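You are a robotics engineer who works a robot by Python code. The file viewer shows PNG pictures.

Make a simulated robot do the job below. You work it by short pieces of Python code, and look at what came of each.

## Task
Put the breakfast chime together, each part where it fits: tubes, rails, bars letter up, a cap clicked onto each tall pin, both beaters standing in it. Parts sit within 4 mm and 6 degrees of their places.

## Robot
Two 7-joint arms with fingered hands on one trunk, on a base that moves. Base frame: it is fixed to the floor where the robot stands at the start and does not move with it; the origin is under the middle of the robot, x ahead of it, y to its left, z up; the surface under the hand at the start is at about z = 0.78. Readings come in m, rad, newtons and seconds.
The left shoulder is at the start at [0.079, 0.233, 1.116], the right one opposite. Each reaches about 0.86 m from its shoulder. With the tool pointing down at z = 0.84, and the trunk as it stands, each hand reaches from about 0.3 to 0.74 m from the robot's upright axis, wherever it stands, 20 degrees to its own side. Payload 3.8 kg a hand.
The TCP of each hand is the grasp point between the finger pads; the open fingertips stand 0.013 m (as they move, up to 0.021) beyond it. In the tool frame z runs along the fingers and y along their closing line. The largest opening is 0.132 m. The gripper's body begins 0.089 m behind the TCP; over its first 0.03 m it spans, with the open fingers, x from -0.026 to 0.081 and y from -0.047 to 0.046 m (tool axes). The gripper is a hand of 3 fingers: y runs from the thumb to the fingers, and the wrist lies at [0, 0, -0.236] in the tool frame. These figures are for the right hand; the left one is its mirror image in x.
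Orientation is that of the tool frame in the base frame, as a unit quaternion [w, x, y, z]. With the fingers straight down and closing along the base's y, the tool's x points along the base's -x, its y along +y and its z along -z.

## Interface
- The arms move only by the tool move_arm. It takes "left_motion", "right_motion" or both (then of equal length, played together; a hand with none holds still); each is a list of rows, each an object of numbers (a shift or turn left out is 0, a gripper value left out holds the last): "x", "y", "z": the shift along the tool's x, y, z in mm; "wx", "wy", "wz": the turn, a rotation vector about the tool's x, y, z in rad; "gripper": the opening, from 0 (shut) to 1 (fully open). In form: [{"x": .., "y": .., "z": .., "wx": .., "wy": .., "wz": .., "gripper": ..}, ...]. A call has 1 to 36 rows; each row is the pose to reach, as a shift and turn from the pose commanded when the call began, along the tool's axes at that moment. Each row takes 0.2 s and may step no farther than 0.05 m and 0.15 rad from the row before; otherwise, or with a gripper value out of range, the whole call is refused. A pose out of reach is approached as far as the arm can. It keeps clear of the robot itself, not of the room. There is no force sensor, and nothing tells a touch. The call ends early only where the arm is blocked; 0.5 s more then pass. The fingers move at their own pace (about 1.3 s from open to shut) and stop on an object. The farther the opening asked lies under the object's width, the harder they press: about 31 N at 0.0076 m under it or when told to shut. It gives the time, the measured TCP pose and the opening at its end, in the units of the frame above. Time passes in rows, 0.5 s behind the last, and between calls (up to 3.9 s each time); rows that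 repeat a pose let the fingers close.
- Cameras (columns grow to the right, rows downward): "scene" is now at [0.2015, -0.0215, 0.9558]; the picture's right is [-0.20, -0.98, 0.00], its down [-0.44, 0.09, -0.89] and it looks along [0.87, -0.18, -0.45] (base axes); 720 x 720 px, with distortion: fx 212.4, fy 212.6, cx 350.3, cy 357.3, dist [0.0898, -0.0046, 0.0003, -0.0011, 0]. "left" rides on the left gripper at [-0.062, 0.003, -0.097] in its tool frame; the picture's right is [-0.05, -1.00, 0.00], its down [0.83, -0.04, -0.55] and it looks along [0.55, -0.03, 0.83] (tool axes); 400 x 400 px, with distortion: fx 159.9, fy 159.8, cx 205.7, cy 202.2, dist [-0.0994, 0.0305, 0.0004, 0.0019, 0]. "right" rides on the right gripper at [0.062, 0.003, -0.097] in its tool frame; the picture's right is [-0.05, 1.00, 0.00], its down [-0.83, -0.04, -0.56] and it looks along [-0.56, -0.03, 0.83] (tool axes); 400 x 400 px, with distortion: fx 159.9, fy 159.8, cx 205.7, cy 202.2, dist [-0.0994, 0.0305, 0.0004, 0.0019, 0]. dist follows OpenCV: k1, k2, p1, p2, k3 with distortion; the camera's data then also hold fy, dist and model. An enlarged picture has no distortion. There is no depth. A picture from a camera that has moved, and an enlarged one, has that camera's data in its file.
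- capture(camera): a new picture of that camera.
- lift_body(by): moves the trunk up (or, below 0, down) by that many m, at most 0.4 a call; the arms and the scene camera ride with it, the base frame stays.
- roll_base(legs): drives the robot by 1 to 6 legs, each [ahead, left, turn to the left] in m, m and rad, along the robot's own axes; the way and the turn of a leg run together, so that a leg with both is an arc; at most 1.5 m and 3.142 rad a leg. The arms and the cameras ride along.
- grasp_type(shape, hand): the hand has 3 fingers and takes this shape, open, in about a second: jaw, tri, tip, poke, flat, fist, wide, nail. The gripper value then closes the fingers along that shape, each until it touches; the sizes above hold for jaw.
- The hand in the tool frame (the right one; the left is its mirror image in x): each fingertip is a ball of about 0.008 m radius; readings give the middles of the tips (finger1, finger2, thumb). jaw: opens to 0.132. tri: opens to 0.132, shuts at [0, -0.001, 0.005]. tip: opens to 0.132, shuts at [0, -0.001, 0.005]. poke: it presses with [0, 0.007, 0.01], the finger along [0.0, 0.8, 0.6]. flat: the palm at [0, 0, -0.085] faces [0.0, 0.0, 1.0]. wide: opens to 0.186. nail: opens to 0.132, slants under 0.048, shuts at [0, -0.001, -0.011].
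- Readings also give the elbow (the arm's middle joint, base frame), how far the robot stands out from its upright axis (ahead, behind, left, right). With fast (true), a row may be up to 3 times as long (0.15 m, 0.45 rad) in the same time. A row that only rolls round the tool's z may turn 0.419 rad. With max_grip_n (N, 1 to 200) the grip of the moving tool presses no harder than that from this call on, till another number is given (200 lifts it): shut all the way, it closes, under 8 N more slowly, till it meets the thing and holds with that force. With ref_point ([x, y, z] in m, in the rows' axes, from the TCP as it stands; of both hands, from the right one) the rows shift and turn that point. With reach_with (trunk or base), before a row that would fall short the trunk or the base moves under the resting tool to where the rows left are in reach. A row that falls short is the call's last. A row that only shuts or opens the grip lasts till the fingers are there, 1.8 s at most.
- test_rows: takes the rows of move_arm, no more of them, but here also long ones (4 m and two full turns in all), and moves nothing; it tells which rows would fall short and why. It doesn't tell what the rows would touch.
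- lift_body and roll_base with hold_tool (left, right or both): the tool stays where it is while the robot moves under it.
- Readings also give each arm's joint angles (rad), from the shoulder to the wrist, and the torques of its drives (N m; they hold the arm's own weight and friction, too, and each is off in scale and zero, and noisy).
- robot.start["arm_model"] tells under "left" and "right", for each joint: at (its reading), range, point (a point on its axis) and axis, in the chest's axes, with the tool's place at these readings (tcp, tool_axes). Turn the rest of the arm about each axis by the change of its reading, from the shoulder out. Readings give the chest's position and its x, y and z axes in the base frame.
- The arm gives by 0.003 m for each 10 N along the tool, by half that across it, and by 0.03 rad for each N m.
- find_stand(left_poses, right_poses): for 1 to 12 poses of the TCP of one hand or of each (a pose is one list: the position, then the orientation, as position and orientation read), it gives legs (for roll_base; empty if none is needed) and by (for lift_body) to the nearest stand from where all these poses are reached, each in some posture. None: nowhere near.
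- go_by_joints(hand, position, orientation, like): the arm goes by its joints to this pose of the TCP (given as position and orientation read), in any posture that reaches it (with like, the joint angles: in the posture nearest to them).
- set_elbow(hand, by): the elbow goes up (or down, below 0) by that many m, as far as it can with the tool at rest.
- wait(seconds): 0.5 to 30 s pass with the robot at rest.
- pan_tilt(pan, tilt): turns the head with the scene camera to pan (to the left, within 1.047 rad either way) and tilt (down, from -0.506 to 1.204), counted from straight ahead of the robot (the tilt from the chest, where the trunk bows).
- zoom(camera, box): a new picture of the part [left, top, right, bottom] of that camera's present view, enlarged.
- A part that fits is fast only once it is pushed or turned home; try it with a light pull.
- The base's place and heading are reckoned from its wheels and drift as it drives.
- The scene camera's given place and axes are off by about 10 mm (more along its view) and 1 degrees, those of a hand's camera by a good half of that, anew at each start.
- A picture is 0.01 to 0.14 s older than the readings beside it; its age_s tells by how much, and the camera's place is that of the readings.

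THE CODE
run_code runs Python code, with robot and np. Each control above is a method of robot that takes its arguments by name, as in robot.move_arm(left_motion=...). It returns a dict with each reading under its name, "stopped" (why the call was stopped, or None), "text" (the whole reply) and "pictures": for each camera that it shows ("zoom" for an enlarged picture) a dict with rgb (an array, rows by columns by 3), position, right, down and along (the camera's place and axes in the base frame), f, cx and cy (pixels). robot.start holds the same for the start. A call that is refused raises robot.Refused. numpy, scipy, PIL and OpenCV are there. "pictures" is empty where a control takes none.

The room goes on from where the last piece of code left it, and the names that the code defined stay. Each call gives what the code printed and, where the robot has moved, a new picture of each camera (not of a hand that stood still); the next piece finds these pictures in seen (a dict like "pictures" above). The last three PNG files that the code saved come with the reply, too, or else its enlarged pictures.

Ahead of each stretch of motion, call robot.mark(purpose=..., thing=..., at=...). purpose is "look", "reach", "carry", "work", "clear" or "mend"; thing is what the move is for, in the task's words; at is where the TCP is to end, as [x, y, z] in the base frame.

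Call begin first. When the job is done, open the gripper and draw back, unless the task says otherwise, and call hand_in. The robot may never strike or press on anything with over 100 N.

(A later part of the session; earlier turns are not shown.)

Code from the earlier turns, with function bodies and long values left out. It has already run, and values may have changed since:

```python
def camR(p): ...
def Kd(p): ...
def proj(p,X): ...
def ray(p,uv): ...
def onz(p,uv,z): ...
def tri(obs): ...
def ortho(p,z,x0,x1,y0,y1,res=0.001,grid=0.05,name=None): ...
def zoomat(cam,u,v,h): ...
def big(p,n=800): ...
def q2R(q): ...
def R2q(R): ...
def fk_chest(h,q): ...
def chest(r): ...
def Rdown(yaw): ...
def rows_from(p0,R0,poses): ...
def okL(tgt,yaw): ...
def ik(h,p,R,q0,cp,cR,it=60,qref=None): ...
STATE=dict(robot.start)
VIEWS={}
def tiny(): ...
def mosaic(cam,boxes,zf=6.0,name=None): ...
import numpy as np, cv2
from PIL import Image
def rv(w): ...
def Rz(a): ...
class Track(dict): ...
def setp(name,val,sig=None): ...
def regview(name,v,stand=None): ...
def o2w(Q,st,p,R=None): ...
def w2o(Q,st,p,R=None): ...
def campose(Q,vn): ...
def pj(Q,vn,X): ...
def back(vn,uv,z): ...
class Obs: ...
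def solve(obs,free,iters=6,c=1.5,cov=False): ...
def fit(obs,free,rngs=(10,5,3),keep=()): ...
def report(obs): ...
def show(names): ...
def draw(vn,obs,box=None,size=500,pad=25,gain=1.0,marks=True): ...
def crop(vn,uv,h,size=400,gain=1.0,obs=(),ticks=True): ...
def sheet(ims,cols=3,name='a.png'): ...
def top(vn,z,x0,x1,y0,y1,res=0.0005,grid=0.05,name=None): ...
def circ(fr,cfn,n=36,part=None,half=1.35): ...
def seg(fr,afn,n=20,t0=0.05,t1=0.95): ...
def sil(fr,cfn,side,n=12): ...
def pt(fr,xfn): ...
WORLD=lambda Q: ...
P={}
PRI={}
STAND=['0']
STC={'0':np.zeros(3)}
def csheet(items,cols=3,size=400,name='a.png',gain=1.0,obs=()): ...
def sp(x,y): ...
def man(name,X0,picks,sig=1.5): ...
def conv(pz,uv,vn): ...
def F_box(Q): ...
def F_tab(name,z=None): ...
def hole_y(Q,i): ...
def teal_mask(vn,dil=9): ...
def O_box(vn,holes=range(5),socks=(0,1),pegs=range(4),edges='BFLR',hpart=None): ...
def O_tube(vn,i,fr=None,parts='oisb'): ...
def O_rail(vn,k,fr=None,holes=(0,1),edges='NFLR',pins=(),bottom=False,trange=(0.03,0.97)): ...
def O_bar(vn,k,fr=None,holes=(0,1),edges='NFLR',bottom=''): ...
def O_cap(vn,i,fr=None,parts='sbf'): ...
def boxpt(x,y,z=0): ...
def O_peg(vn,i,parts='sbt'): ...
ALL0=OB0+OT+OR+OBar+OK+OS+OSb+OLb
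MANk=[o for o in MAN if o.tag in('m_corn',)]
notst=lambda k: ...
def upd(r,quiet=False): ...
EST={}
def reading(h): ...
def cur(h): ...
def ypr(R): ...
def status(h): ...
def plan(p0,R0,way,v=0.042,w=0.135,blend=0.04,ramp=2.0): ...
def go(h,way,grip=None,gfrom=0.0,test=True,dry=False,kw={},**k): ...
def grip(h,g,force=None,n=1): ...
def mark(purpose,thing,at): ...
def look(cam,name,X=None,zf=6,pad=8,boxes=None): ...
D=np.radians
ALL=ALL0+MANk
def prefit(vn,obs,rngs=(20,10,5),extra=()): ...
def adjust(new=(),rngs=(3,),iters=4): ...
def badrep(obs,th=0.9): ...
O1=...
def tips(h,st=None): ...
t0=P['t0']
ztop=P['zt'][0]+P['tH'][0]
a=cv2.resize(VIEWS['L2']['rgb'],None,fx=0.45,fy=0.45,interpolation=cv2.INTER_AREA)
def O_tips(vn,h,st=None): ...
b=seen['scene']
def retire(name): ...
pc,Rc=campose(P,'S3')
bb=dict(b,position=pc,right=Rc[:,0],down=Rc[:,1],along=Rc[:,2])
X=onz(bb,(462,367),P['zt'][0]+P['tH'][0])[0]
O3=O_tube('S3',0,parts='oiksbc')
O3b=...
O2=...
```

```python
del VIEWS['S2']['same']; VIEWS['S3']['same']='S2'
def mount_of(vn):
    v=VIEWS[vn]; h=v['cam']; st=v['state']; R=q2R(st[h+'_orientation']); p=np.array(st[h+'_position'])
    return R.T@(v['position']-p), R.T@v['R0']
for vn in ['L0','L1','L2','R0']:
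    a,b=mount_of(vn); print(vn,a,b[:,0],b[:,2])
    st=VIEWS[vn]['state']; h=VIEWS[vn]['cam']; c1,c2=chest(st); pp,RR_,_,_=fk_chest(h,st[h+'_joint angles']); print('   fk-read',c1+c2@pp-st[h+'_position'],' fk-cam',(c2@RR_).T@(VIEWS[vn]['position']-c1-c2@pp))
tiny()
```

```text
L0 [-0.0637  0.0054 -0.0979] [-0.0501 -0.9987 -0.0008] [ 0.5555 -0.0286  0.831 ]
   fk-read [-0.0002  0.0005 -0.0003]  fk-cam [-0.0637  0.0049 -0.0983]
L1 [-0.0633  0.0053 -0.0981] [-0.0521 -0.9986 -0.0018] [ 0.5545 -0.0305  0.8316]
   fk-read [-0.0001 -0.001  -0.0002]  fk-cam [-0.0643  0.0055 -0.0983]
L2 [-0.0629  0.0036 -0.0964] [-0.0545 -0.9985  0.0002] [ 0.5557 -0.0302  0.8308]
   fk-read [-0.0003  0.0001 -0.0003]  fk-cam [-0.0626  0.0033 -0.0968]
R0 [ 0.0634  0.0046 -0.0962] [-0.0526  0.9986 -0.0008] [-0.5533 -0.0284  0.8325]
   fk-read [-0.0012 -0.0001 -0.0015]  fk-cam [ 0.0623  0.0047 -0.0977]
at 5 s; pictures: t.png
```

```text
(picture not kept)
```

```python
def orth(M): U,_,Vt=np.linalg.svd(M); return U@Vt
_r=np.array([-0.0523,-0.9986,-0.0004]); _a=np.array([0.5548,-0.0294,0.8315]); _M=orth(np.array([_r,np.cross(_a,_r),_a]).T)
MNT={'left':(np.array([-0.0628,0.004,-0.097]),_M)}
_r=np.array([-0.0523,0.9986,0.0]); _a=np.array([-0.5548,-0.0294,0.8315]); MNT['right']=(np.array([0.0628,0.004,-0.097]),orth(np.array([_r,np.cross(_a,_r),_a]).T))
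_regview=regview
def regview(name,v,stand=None):
    new='v_'+name not in P
    _regview(name,v,stand)
    h=v['cam']
    if h!='scene' and 'state' in v:
        if 'pos_given' not in v: v['pos_given']=v['position'].copy()
        st=v['state']; mp,mR=MNT[h]; R1=q2R(st[h+'_orientation']); R2=v['R0']@mR.T; R=orth(0.4*R1+0.6*R2)
        p=0.65*np.array(st[h+'_position'])+0.35*(v['pos_given']-R@mp)
        v['position']=p+R@mp; v['R0']=R@mR
        PRI['v_'+name]=(np.zeros(6),np.array([0.00045]*3+[0.0011]*3))
for vn in ['L0','L1','L2','R0']: regview(vn,VIEWS[vn],'0')
def F_tool(vn):
    def f(Q):
        v=VIEWS[vn]; d=Q['v_'+vn]; mp,mR=MNT[v['cam']]
        R=v['R0']@rv(d[3:])@mR.T; return o2w(Q,v['stand'],v['position']+v['R0']@d[:3]-R@mp,R)
    return f
setp('tipr',0.0088,0.0007)
def O_tip(vn,hv,j,half=1.2,dirv=(0,0,1),sig=3):
    """lower outline of fingertip j in view vn, with the hand as in hand view hv"""
    h=VIEWS[hv]['cam']; t=np.array(VIEWS[hv]['state'][h+'_fingertips'][j]); key='tp_%s_%d_%s'%(h,j,'_'.join('%.4f'%x for x in t))
    if key not in P: setp(key,t,0.0006)
    def f(Q,cam):
        p,R=F_tool(hv)(Q); c=p+R@Q[key]; d=c-cam; d/=np.linalg.norm(d); b=R@np.array(dirv,float); b=b-d*(b@d); b/=np.linalg.norm(b); a=np.cross(d,b); an=np.linspace(-half,half,16)
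        return c+Q['tipr'][0]*(np.sin(an)[:,None]*a+np.cos(an)[:,None]*b)
    return Obs(vn,f,tag='tip%d'%j,sig=sig,ok=None)
for vn in ['S3','L0','L1','L2','R0']: VIEWS[vn]['mask_']=VIEWS[vn].pop('mask')
OTip=[O_tip('S0','L0',2),O_tip('S1','L1',2),O_tip('S2','L2',2),O_tip('L0','L0',2),O_tip('L0','L0',0,dirv=(0,-0.2,1)),O_tip('L1','L1',2),O_tip('L1','L1',0,dirv=(0,-0.45,1)),O_tip('L1','L1',1,dirv=(0,-0.45,1)),O_tip('R0','R0',2),O_tip('R0','R0',0,dirv=(0,-0.2,1)),O_tip('R0','R0',1,dirv=(0,-0.2,1))]
solve(ALL,notst,iters=3,c=1.0)
for o in OTip: o.measure(14)
report(OTip)
sheet([draw(o.vn,[o],size=280,pad=50,marks=2) for o in OTip],6)
```

```text
S0 tip2 16 mean 10.40 mad 11.26
S1 tip2 16 mean -0.61 mad 5.45
S2 tip2 16 mean 0.89 mad 2.09
L0 tip2 16 mean 6.82 mad 6.82
L0 tip0 5 mean 10.46 mad 10.46
L1 tip2 16 mean 2.75 mad 2.75
L1 tip0 9 mean 5.54 mad 9.35
L1 tip1 9 mean 11.48 mad 11.48
R0 tip2 16 mean -2.22 mad 3.33
R0 tip0 16 mean 0.39 mad 2.96
R0 tip1 16 mean 5.74 mad 5.74
at 5 s; pictures: a.png
```

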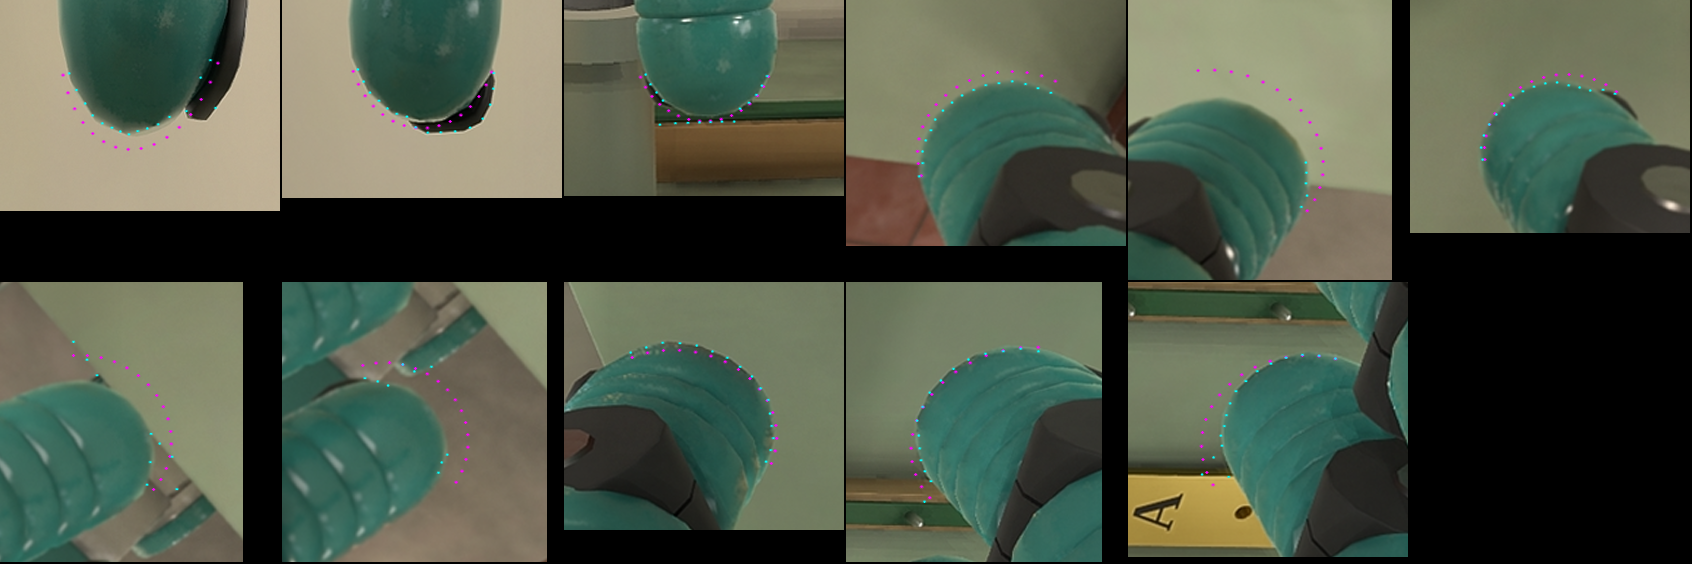

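```python
for o in OTip: o.chan=(1,-0.5,-0.5); o.thr=1.0; o.measure(24)
solve(ALL+OTip,notst,iters=4,c=1.0)
for o in OTip: o.measure(8)
ALL+=OTip; solve(ALL,notst,iters=3,c=1.0)
prefit('S2',[o for o in O3b if o.tag[:2] not in('bA','t2')],(6,3)); adjust([o for o in O3b if o.tag[:2] not in('bA','t2')])
fit(O3,['t0'],(12,5,3)); adjust(O3)
report(OTip); show(['c_left','c_right','c_scene','tipr','zt','t0','tH','box','hb'])
t0=P['t0']; ztop=P['zt'][0]+P['tH'][0]
for yaw in (105,60,20):
    go('left',[((t0[0],t0[1],ztop+0.03),Rdown(D(yaw))),((t0[0],t0[1],ztop),Rdown(D(yaw)))],dry=True)
tiny()
```

```text
S0 tip2 16 mean -0.10 mad 0.77
S1 tip2 16 mean 0.32 mad 0.63
S2 tip2 16 mean -1.58 mad 1.78
L0 tip2 16 mean 0.05 mad 0.82
L0 tip0 16 mean 0.04 mad 0.78
L1 tip2 16 mean -0.41 mad 0.52
L1 tip0 16 mean 0.39 mad 0.53
L1 tip1 16 mean 0.61 mad 0.61
R0 tip2 16 mean -0.70 mad 0.95
R0 tip0 16 mean -0.08 mad 0.80
R0 tip1 16 mean 0.02 mad 0.49
c_left [ 0.0043  0.0022 -0.0032  0.0009  0.0005  0.0033] +- [0.0003 0.0003 0.0004 0.0008 0.0012 0.0015]
c_right [-0.0004  0.0064  0.0081  0.0001 -0.0029  0.0112] +- [0.0005 0.0004 0.0006 0.0013 0.0015 0.0016]
c_scene [-0.0056  0.0059  0.0078  0.0085  0.0102 -0.002 ] +- [0.0007 0.0007 0.0007 0.0011 0.0018 0.0013]
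tipr [0.008] +- [0.0001]
zt [0.7802] +- [0.0006]
t0 [ 0.3412 -0.1399] +- [0.0003 0.0004]
tH [0.0821 0.0738 0.0651 0.0558 0.049 ] +- [0.0002 0.0003 0.0002 0.0002 0.0002]
box [ 0.3513 -0.5439 -0.1199] +- [0.0007 0.0007 0.0016]
hb [0.1] +- [0.0002]
5 every row is in reach
left fingertips at the last pose, as now bent (base frame): [[0.295, -0.14, 0.856], [0.302, -0.163, 0.856], [0.384, -0.128, 0.858]]
9 every row is in reach
left fingertips at the last pose, as now bent (base frame): [[0.309, -0.107, 0.856], [0.297, -0.128, 0.856], [0.38, -0.162, 0.858]]
14 every row is in reach
left fingertips at the last pose, as now bent (base frame): [[0.337, -0.094, 0.856], [0.315, -0.102, 0.856], [0.356, -0.182, 0.858]]
at 5 s; pictures: scene, t.png
```

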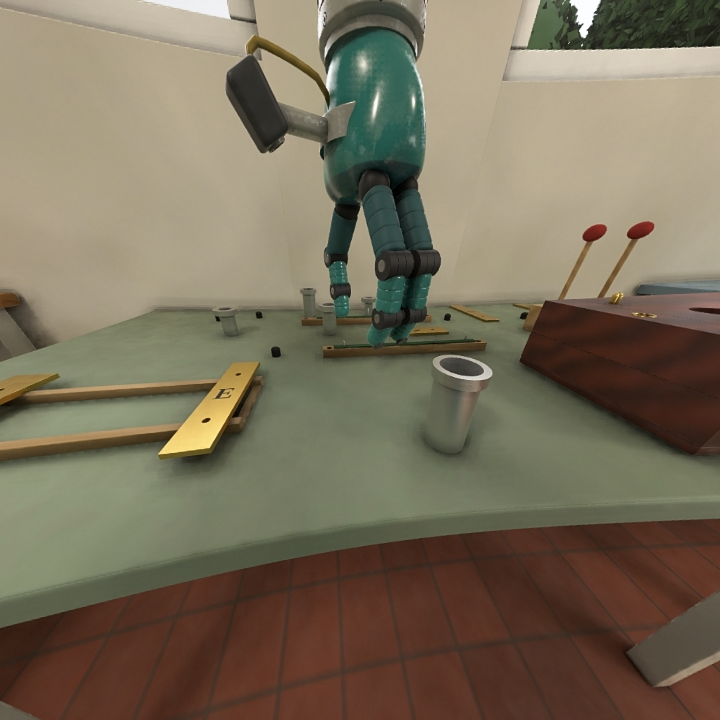

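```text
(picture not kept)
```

```python
def settle(vn):
    h=VIEWS[vn]['cam']; EST[h]=F_tool(vn)(P)
def ring(c,r,z): return np.array([[c[0]+r*np.cos(a),c[1]+r*np.sin(a),zz] for a in np.arange(0,6.28,0.8) for zz in np.atleast_1d(z)])
settle('L2')
mark('reach','the largest tube',[t0[0],t0[1],ztop+0.001])
go('left',[((t0[0],t0[1],ztop+0.028),Rdown(D(105)))])
look('left','L3',[ring(t0,0.025,[ztop,0.78])])
O=O_tube('L3',0,parts='oi')
for o in O: o.measure(8)
report(O)
sheet([draw('L3',O,size=400,pad=80)],1)
```

```text
left p [ 0.3402 -0.1397  0.8906] yaw,tilt [104.95   0.07   0.09] open 0.073 q [ 2.25  0.32 -1.5   1.69 -1.34  1.34  2.08] t 5.9
   tips [[-0.0121, 0.0437, 0.006], [0.0117, 0.0432, 0.0058], [-0.0001, -0.0455, 0.0043]] tau [14.16, 6.1, 7.31, -0.2, -0.06, -0.14, -0.19] chest [0.0329, -0.0002, 1.1017]
L3 t0 top 36 mean -0.16 mad 2.48
L3 t0 in 36 mean 0.27 mad 2.54
at 6 s; pictures: scene, left, a.png
```

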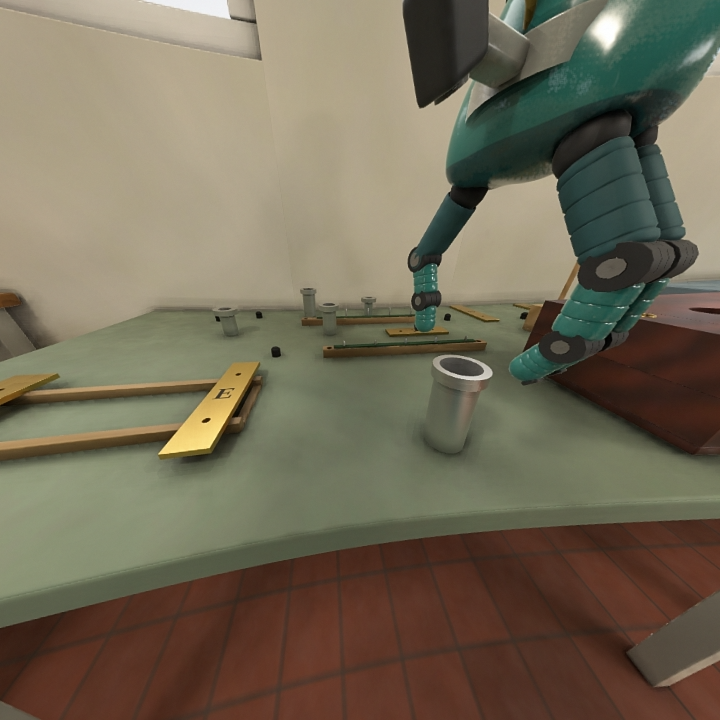

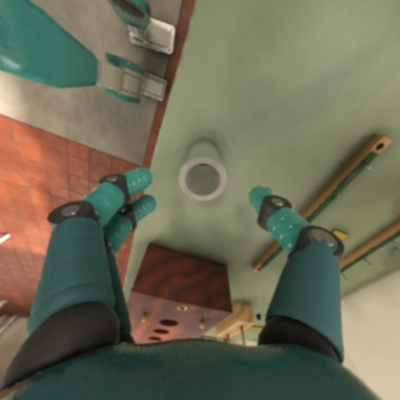

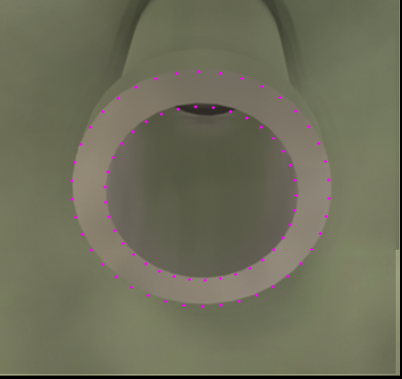

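```python
fit(O,['v_L3'],(6,3)); adjust(O); settle('L3')
t0=P['t0']; ztop=P['zt'][0]+P['tH'][0]
R=Rdown(D(105)); tgt=np.array([t0[0],t0[1],ztop+0.0008])-R[:,1]*0.0008
go('left',[(tgt,R)],v=0.015)
grip('left',0.0,force=18)
def holep(i,dz=0): return boxpt(P['hpos'][0],hole_y(P,i),dz)
def simtest(h,base,seq):
    """reach test of world poses as they would be from another stand"""
    x,y,th=STATE['robot x, y, heading']; out=[]
    for p,yaw in seq:
        pr=Rz(-base[2])@(np.array(p)-[base[0],base[1],0]); out.append((Rz(th)@pr+[x,y,0],Rdown(D(yaw)-base[2]+th)))
    p0=np.array(STATE[h+'_position']);R0=q2R(STATE[h+'_orientation'])
    return robot.test_rows(**{h+'_motion':rows_from(p0,R0,out)})['text'].split('\n')[0][:170]
for hd in (-30,-38):
    th=D(hd); b=np.array([0.26,-0.13,0])-Rz(th)@[0.079,0.233,0]; base=(b[0],b[1],th); print(np.round(base,3))
    for i,yw in ((1,150),(2,120),(3,130),(4,150)):
        t=P['t%d'%i]; zt_=0.78+P['tH'][i]
        seq=[(holep(i-1,0.06),83),((0.52,-0.3,0.97),100),((t[0],t[1],zt_+0.06),yw),((t[0],t[1],zt_),yw),((t[0],t[1],zt_+0.08),yw),((0.52,-0.3,1.0),100),(holep(i,0.1),83),(holep(i,0.012),83)]
        print(i,simtest('left',base,seq))
```

```text
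left p [ 0.3436 -0.1385  0.8625] yaw,tilt [104.95  -0.21  -0.27] open 0.073 q [ 2.21  0.3  -1.54  1.7  -1.4   1.3   2.09] t 7.0
   tips [[-0.0121, 0.0437, 0.006], [0.0117, 0.0432, 0.0058], [-0.0001, -0.0455, 0.0043]] tau [14.09, 5.48, 7.14, 0.09, -0.05, -0.11, -0.15] chest [0.033, -0.0001, 1.1017]
left p [ 0.3437 -0.1384  0.8625] yaw,tilt [104.95  -0.21  -0.27] open 0.035 q [ 2.21  0.3  -1.54  1.7  -1.4   1.3   2.09] t 9.1
   tips [[-0.012, 0.0238, 0.0053], [0.0118, 0.0259, 0.0045], [0.0003, -0.0249, 0.0039]] tau [14.12, 5.26, 7.4, -0.27, 0.01, -0.04, -0.19] chest [0.0329, -0.0002, 1.1017]
[ 0.075 -0.292 -0.524]
1 every row is in reach
2 every row is in reach
3 every row is in reach
4 every row is in reach
[ 0.054 -0.265 -0.663]
1 every row is in reach
2 every row is in reach
3 every row is in reach
4 every row is in reach
at 9 s; pictures: scene, left
```

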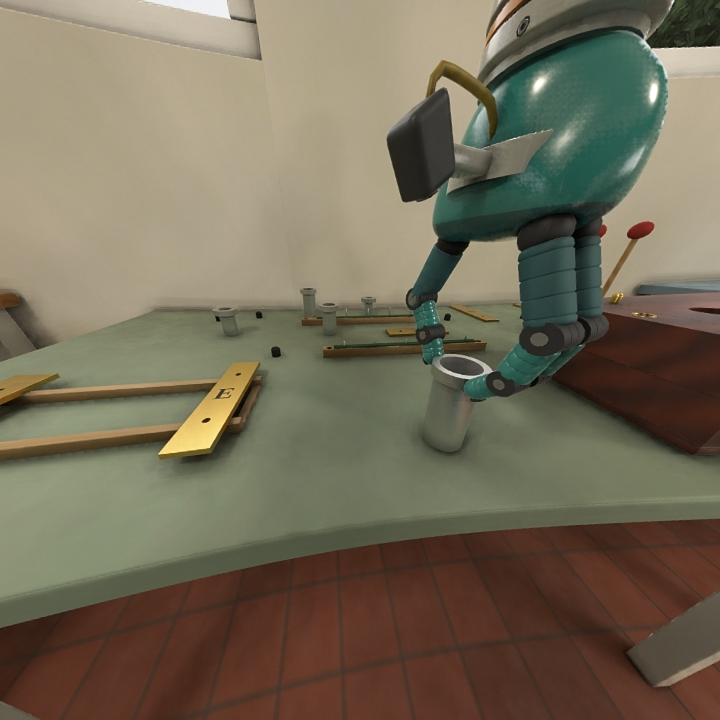

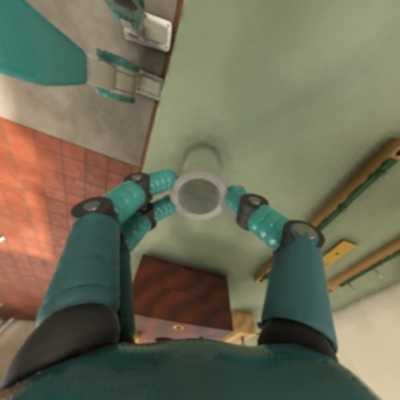

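```python
look('left','L4',[ring(t0,0.04,[ztop,0.78])])
look('scene','S4',[ring(t0,0.04,[ztop+0.02,0.78])])
a=draw('L4',O_tube('L4',0,parts='oi')+O_tips('L4','left'),size=600,pad=60)
b=draw('S4',O_tube('S4',0,parts='ocsb')+O_tips('S4','left'),size=700,pad=60)
sheet([a,b],2)
```

```text
at 9 s; pictures: a.png
```

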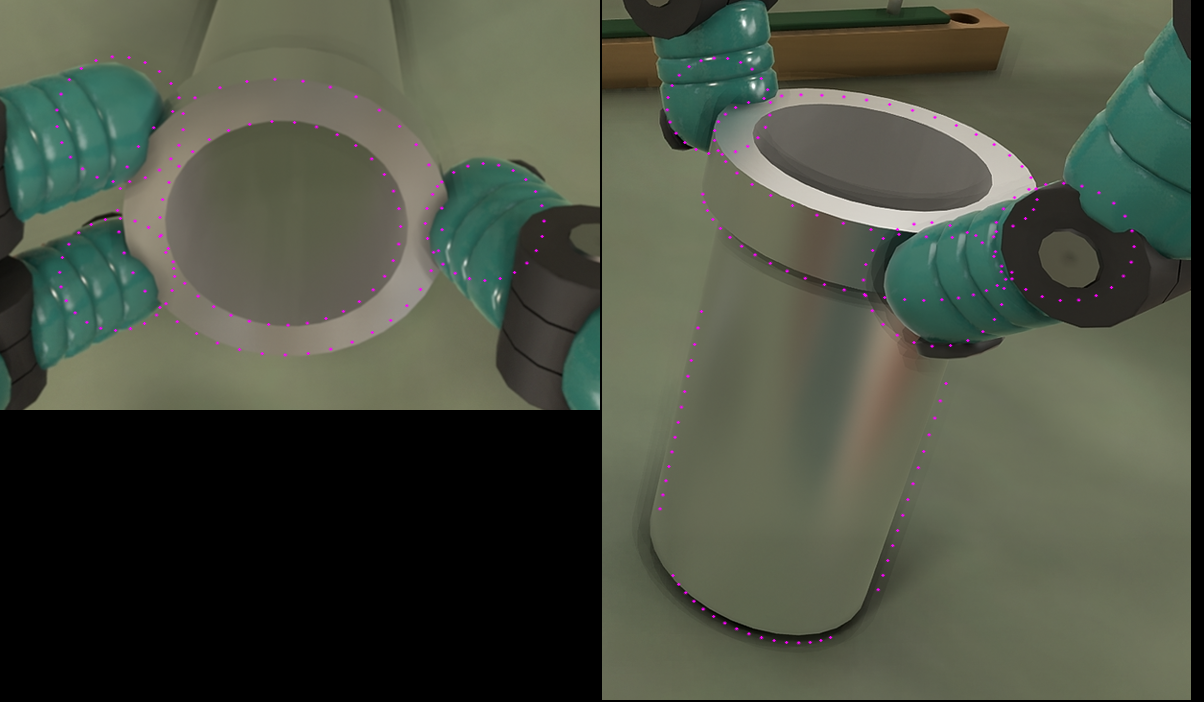

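```python
HN={}
def F_hand(key,hv):
    ft=F_tool(hv)
    def f(Q):
        p,R=ft(Q); d=Q[key]; return p+R@d[:3],R@rv(d[3:])@HN[key]
    return f
def take(key,hv,fr,sig=(0.003,0.06)):
    p,R=F_tool(hv)(P); po,Ro=fr(P); HN[key]=R.T@Ro; setp(key,np.r_[R.T@(po-p),0,0,0],[sig[0]]*3+[sig[1]]*3)
take('h_t0','L4',F_tab('t0'),(0.006,0.06))
def drive(x,y,th,name,hold=None):
    bx,by,bt=STATE['robot x, y, heading']; pw=o2w(P,STAND[0],np.array([bx,by,0])); tw=bt+P['st_'+STAND[0]][2]
    d=Rz(-tw)@(np.array([x,y,0])-pw); a=th-tw
    k=1 if abs(a)<1e-4 else (a/2)/np.sin(a/2); l=k*Rz(-a/2)@d
    print('leg',l[:2].round(3),round(a,3))
    r=upd(robot.roll_base(legs=[[float(l[0]),float(l[1]),float(a)]],**({'hold_tool':hold} if hold else {})))
    bx,by,bt=STATE['robot x, y, heading']; c=np.array([bx,by,0]); w=o2w(P,STAND[0],c); old=P['st_'+STAND[0]]
    STC[name]=c; setp('st_'+name,[w[0]-c[0],w[1]-c[1],old[2]],[0.02,0.02,0.04]); STAND[0]=name
    print('odometry',STATE['robot x, y, heading'],'t',STATE['clock']); return r
mark('carry','the largest tube',holep(0,0.014))
p,R=cur('left')
go('left',[(p+[0,0,0.04],R,0.025),((0.36,-0.07,1.003),Rdown(D(122)))])
drive(0.062,-0.2756,D(-35),'A'); status('left')
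```

```text
left p [ 0.3579 -0.0699  1.0038] yaw,tilt [121.75  -0.1    0.06] open 0.035 q [ 2.41  0.61 -1.4   1.81 -1.13  1.47  2.26] t 11.0
   tips [[-0.012, 0.0238, 0.0053], [0.0121, 0.0254, 0.005], [0.0003, -0.0249, 0.0039]] tau [14.18, 4.81, 7.18, -1.82, 0.1, 0.03, -0.24] chest [0.0336, 0.0003, 1.0984]
leg [ 0.144 -0.248] -0.613
odometry [0.065, -0.2757, -0.611] t 13.8
left p [ 0.3151 -0.5351  1.004 ] yaw,tilt [86.76  0.    0.16] open 0.035 q [ 2.41  0.61 -1.4   1.81 -1.13  1.47  2.26] t 13.8
   tips [[-0.012, 0.0238, 0.0053], [0.0121, 0.0254, 0.005], [0.0003, -0.0249, 0.0039]] tau [13.38, 5.69, 7.07, -1.41, -0.1, -0.15, -0.16] chest [0.0904, -0.2911, 1.098]
at 14 s; pictures: scene, right, left
```

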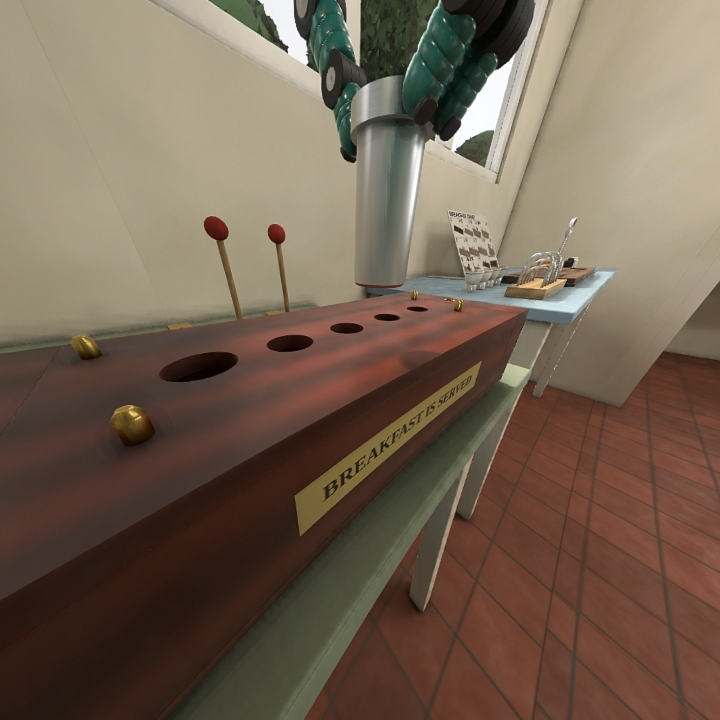

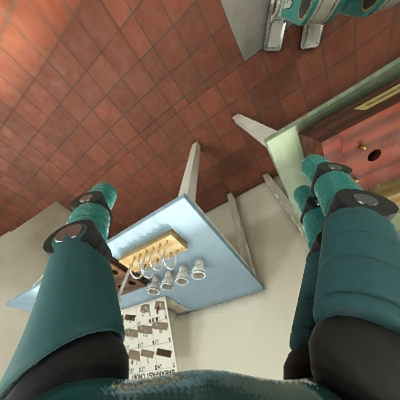

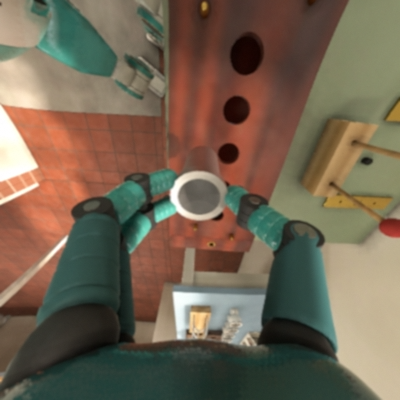

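```python
a=zoomat('scene',478,248,45)['rgb']
b=zoomat('right',148,340,45)['rgb']
sheet([cv2.resize(a,(900,900),interpolation=cv2.INTER_CUBIC),cv2.resize(b[::-1,::-1],(900,900),interpolation=cv2.INTER_CUBIC)],2)
look('left','L5',boxes=[(160,0,400,260)],zf=5)
look('scene','S5',boxes=[(60,270,540,460),(335,60,460,290),(190,210,300,330)],zf=5)
```

```text
at 14 s; pictures: a.png
```

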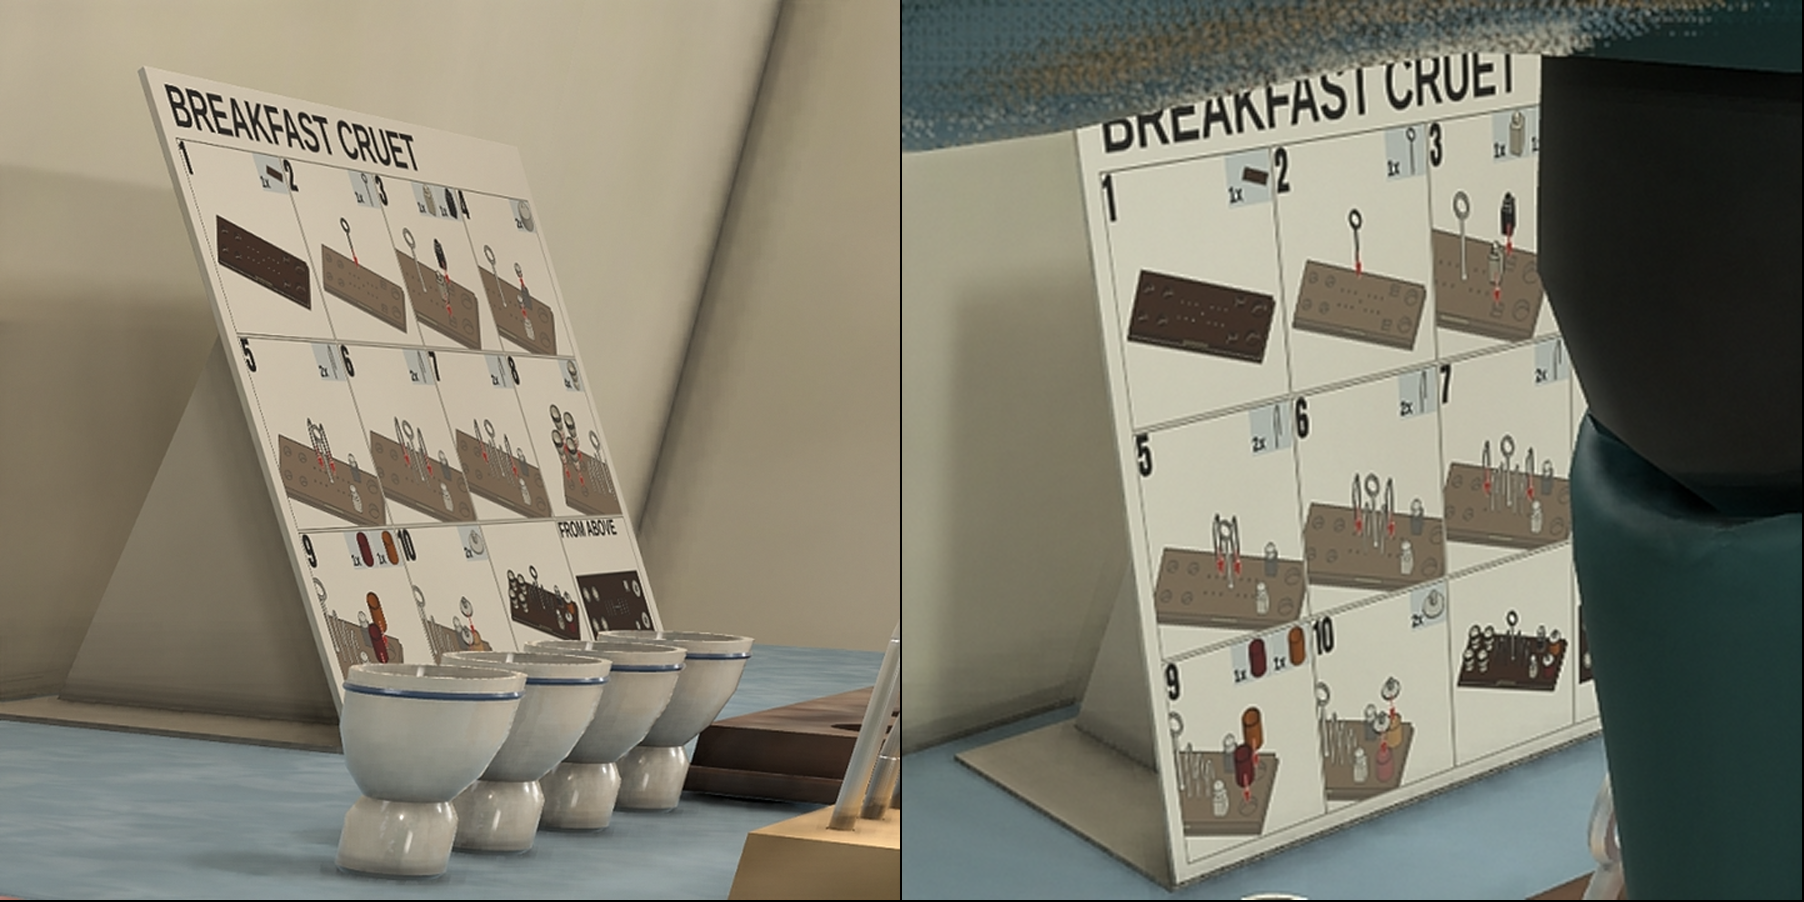

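```python
OL5=O_box('L5',holes=(0,1,2),socks=(1,),pegs=(),edges='BF')+O_peg('L5',2,'b')
OS5=O_box('S5',holes=(0,1,2,3),socks=(),pegs=(),edges='BF')+O_peg('S5',0,'sb')+O_peg('S5',2,'sb')
FH=F_hand('h_t0','L5')
OH=O_tube('L5',0,FH,'oi')+O_tube('S5',0,FH,'s')
sheet([draw('L5',OL5+OH,size=800),draw('S5',OS5+OH,size=1000)],2)
```

```text
at 14 s; pictures: none, as the robot has not moved
```

View /workdir/runs/start0/a.png

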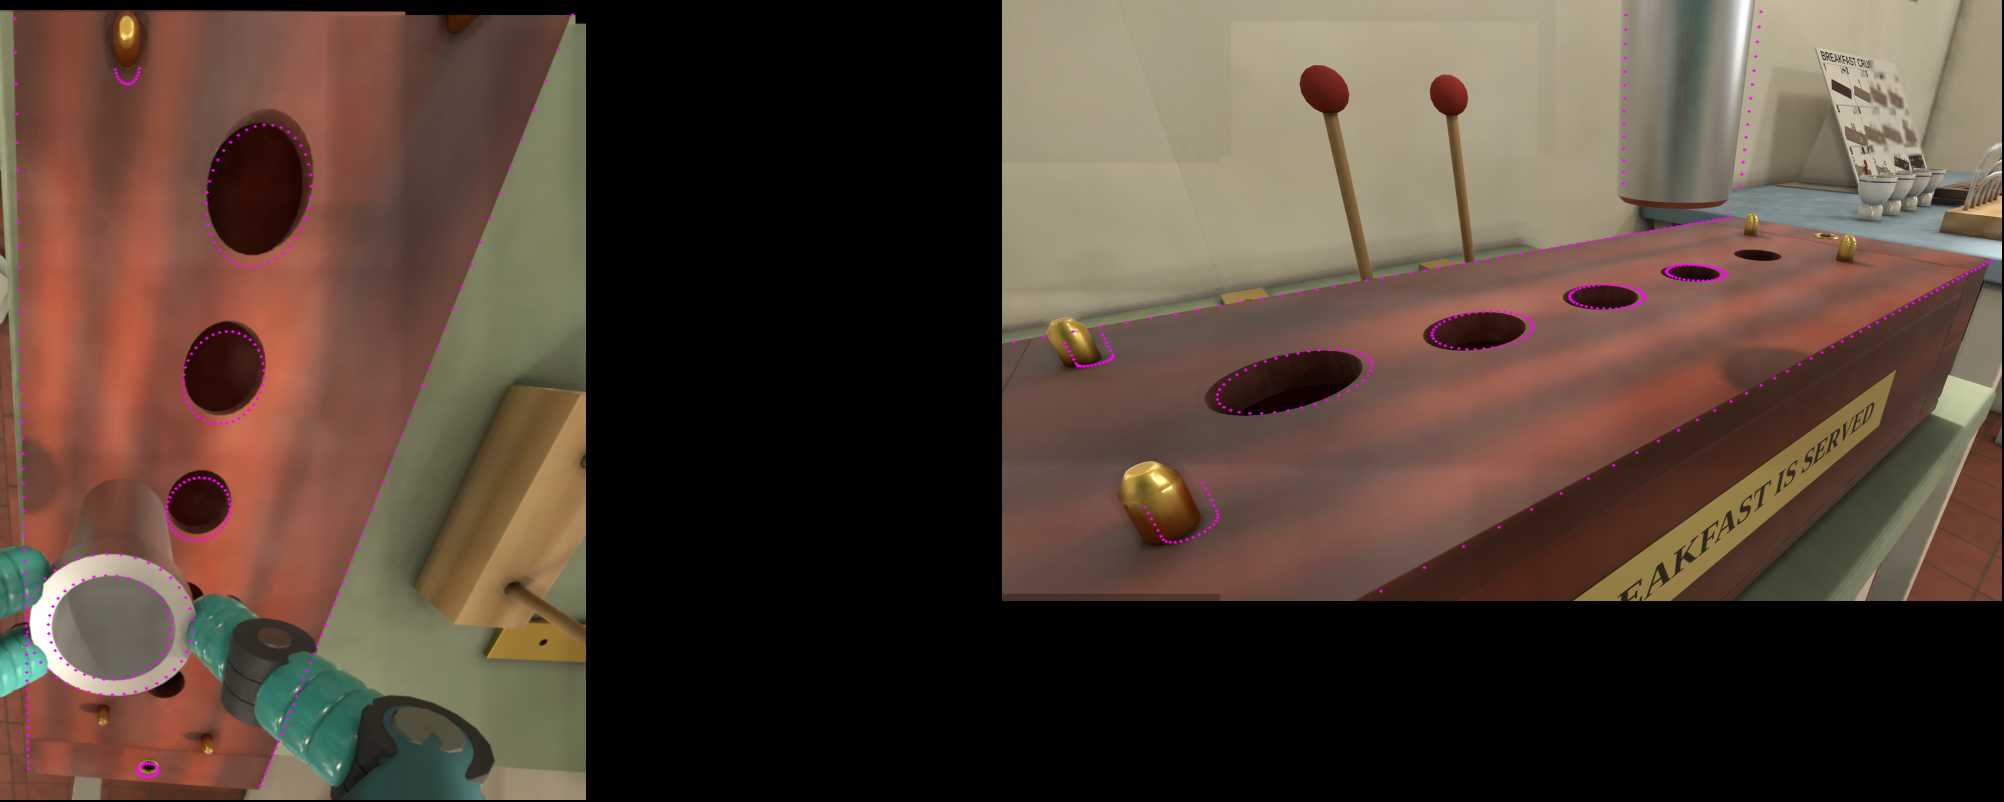

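```python
fit(OL5+OS5,['st_A'],(45,25,12,6))
fit(OL5+OS5,['st_A','v_L5','v_S5'],(6,3))
adjust(OL5+OS5); badrep(OL5+OS5)
OH+=O_tube('S5',0,FH,'kc')
fit(OH,['h_t0'],(35,15,6,3)); report(OH)
show(['st_A','c_left','c_scene','v_L5','v_S5','h_t0','hr','tr','pegd'])
def objrep(fr,name=''):
    p,R=fr(P); print(name,'at',p.round(4),'tilt deg',np.degrees(R[:2,2]).round(2),'yaw',np.degrees(np.arctan2(R[1,0],R[0,0])).round(2))
objrep(FH)
sheet([draw('L5',OL5+OH,size=600),draw('S5',OS5+OH,size=900)],2)
```

```text
S5 peg2 sil 6 mean 0.95 mad 0.95
L5 t0 top 26 mean 0.12 mad 0.19
L5 t0 in 36 mean -0.21 mad 0.24
S5 t0 sil 14 mean 0.31 mad 0.31
S5 t0 sil 14 mean -0.15 mad 0.20
S5 t0 collar 20 mean -0.01 mad 0.18
S5 t0 csil 6 mean 0.23 mad 0.23
S5 t0 csil 3 mean -1.16 mad 1.16
st_A [-0.     -0.0027 -0.0016] +- [0.0009 0.0008 0.0012]
c_left [ 0.0042  0.0022 -0.0031  0.0007  0.0008  0.0033] +- [0.0003 0.0003 0.0004 0.0007 0.0011 0.0014]
c_scene [-0.0057  0.0061  0.0074  0.0083  0.0104 -0.0023] +- [0.0006 0.0006 0.0006 0.0009 0.0017 0.0011]
v_L5 [ 0.0002  0.0001  0.0002 -0.0005  0.0005  0.0001] +- [0.0004 0.0004 0.0003 0.0009 0.001  0.001 ]
v_S5 [ 0.      0.0002 -0.0007 -0.0003  0.0004 -0.0004] +- [0.0005 0.0004 0.0005 0.001  0.0011 0.001 ]
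h_t0 [ 0.0002  0.0006  0.0819  0.0133 -0.0012 -0.001 ] +- [0.0002 0.0001 0.0001 0.0018 0.0022 0.059 ]
hr [0.0185 0.017  0.0155 0.014  0.0126] +- [0.0001 0.0001 0.0001 0.0001 0.0001]
tr [0.018  0.0161 0.015  0.0133 0.0119] +- [0.     0.0001 0.0001 0.0001 0.0002]
pegd [0.0039 0.0128] +- [0.     0.0002]
 at [ 0.3147 -0.5389  0.9222] tilt deg [-0.43 -0.16] yaw -18.21
at 14 s; pictures: a.png
```

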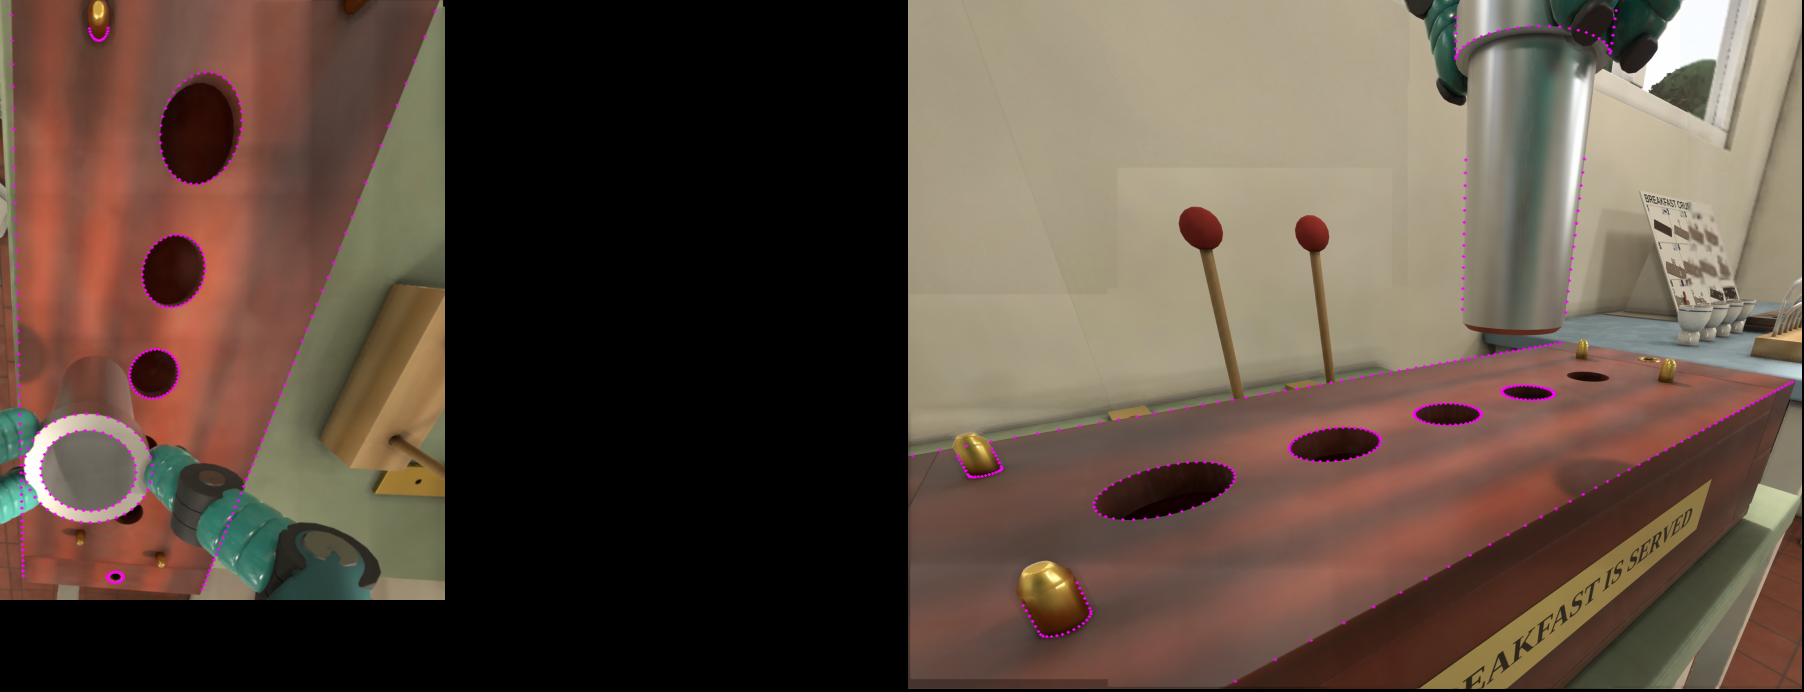

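```python
def inhand(key): d=P[key]; return d[:3].copy(),rv(d[3:])@HN[key]
def toolfor(key,pobj,yaw,R=None):
    d,Ri=inhand(key); R=Rdown(D(yaw)) if R is None else R
    a=R@Ri[:,2]; w=np.cross(a,[0,0,1.]); R=rv(w/max(np.linalg.norm(w),1e-9)*np.arcsin(np.linalg.norm(w)))@R
    return np.array(pobj)-R@d,R
def tobox(X): p,R=F_box(P); return (np.array(X)-p)@R
settle('L5')
p1,R1=toolfor('h_t0',holep(0,0.006),97)
go('left',[(p1+[0,0,0.03],R1),(p1,R1,0.015)],blend=0.03)
look('left','L6',boxes=[(130,0,300,240)],zf=5)
look('scene','S6',[np.vstack([ring(holep(0),0.025,[0.88,0.975])]),ring(holep(1),0.02,0.88),ring(boxpt(-0.05,0.139),0.005,[0.88,0.893])],zf=5); VIEWS['S6']['same']='S5' if np.allclose(VIEWS['S6']['position'],VIEWS['S5']['position']) else 'S6'
FH=F_hand('h_t0','L6')
OL=O_box('L6',holes=(),socks=(0,),pegs=(),edges='L')+O_peg('L6',0,'b')+O_peg('L6',2,'b')
OS=O_box('S6',holes=(1,2),socks=(),pegs=(),edges='F')+O_box('S6',holes=(0,),socks=(),pegs=(),edges='',hpart='near')+O_peg('S6',2,'sb')
OH2=O_tube('L6',0,FH,'oi')+O_tube('S6',0,FH,'sb')
sheet([draw('L6',OL+OH2,size=700),draw('S6',OS+OH2,size=900)],2)
```

```text
left p [ 0.3656 -0.4323  0.9682] yaw,tilt [96.8  -0.26  0.23] open 0.035 q [ 2.31  0.96 -1.44  2.22 -1.19  1.4   2.45] t 15.5
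   tips [[-0.012, 0.0238, 0.0053], [0.0121, 0.0254, 0.005], [0.0003, -0.0249, 0.0039]] tau [12.56, 3.03, 6.45, -1.26, 0.01, -0.11, -0.17] chest [0.0907, -0.2931, 1.0979]
at 16 s; pictures: scene, left, a.png
```

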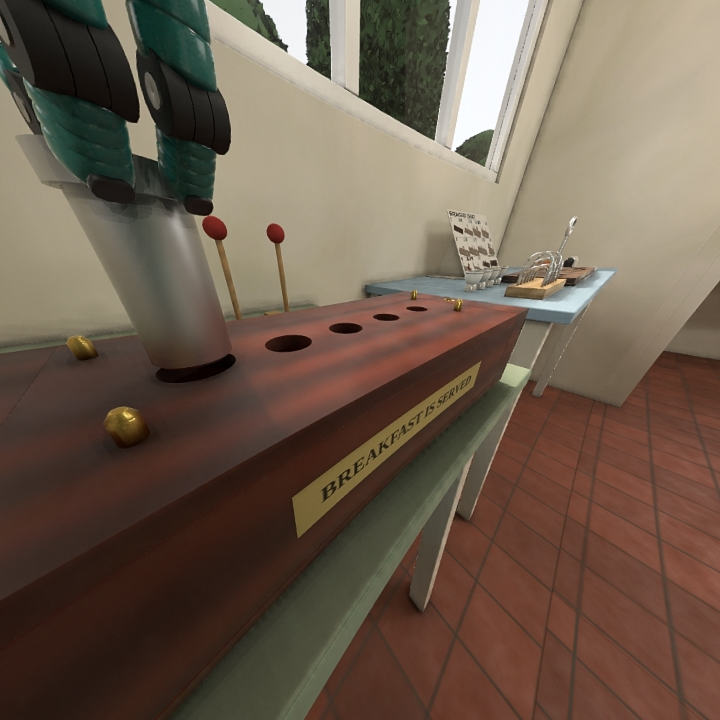

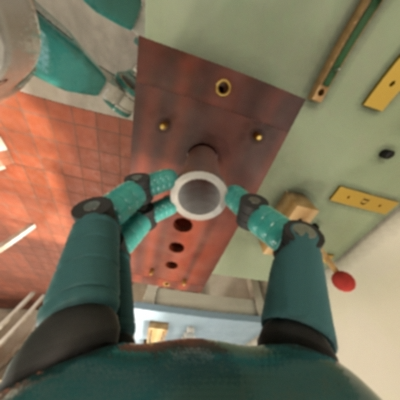

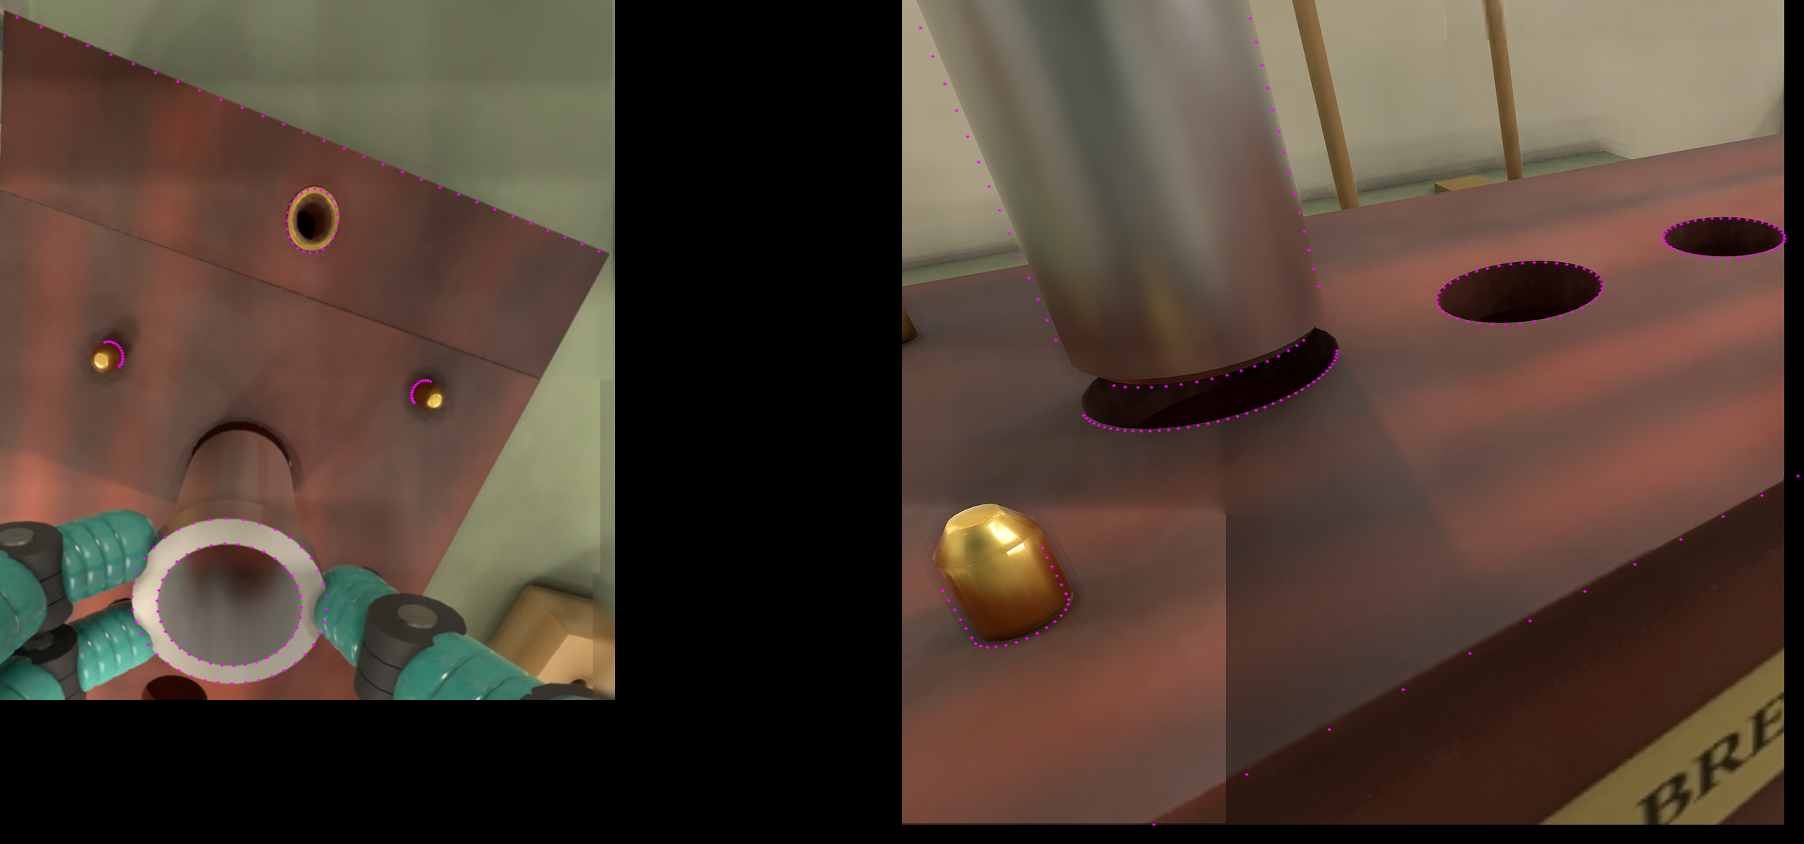

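```python
prefit('L6',OL,(8,4)); prefit('S6',OS,(16,8,4)); 
fit(OL+OS+OH2,['v_L6','v_S6','h_t0'],(20,8,3),keep=OH); adjust(OL+OS+OH+OH2); badrep(OL+OS+OH2); show(['v_L6','v_S6','h_t0'])
objrep(FH); print('off mm',(FH(P)[0]-holep(0))*1000)
settle('L6')
def insert_tube(i,key,yaw,gap=0.005):
    p1,R1=toolfor(key,holep(i,0.002),yaw); p2,_=toolfor(key,holep(i,-0.005),yaw); p3,_=toolfor(key,holep(i,-(P['tH'][i]-0.010)+gap),yaw)
    return go('left',[(p1,R1,0.004),(p2,R1,0.005),(p3,R1,0.016)],blend=0.002)
insert_tube(0,'h_t0',97)
look('scene','S7',[ring(holep(0),0.06,[0.88,0.91])],zf=3)
sheet([crop('S7',holep(0,0.01),330,700)],1)
```

```text
S6 edgeF 11 mean -0.22 mad 0.90
v_L6 [ 0.0001  0.0003 -0.0002  0.0001 -0.0003 -0.0001] +- [0.0003 0.0003 0.0003 0.0009 0.0009 0.0009]
v_S6 [ 0.      0.0003 -0.0004  0.      0.0001  0.0004] +- [0.0004 0.0004 0.0004 0.001  0.0011 0.001 ]
h_t0 [ 0.0002  0.0006  0.0818  0.0131 -0.0024  0.0003] +- [0.0003 0.0003 0.0004 0.0017 0.0014 0.06  ]
 at [ 0.3648 -0.433   0.8866] tilt deg [-0.18 -0.24] yaw -8.2
off mm [ 0.1256 -0.3068  6.5435]
left p [ 0.366  -0.4328  0.895 ] yaw,tilt [97.12 -0.61  0.69] open 0.035 q [ 2.2   0.91 -1.55  2.26 -1.4   1.28  2.52] t 17.8
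   tips [[-0.012, 0.0238, 0.0053], [0.0121, 0.0254, 0.005], [0.0003, -0.0249, 0.0039]] tau [12.63, 3.94, 6.5, -0.13, -0.16, -0.26, -0.15] chest [0.0906, -0.293, 1.0984]
at 18 s; pictures: scene, left, a.png
```

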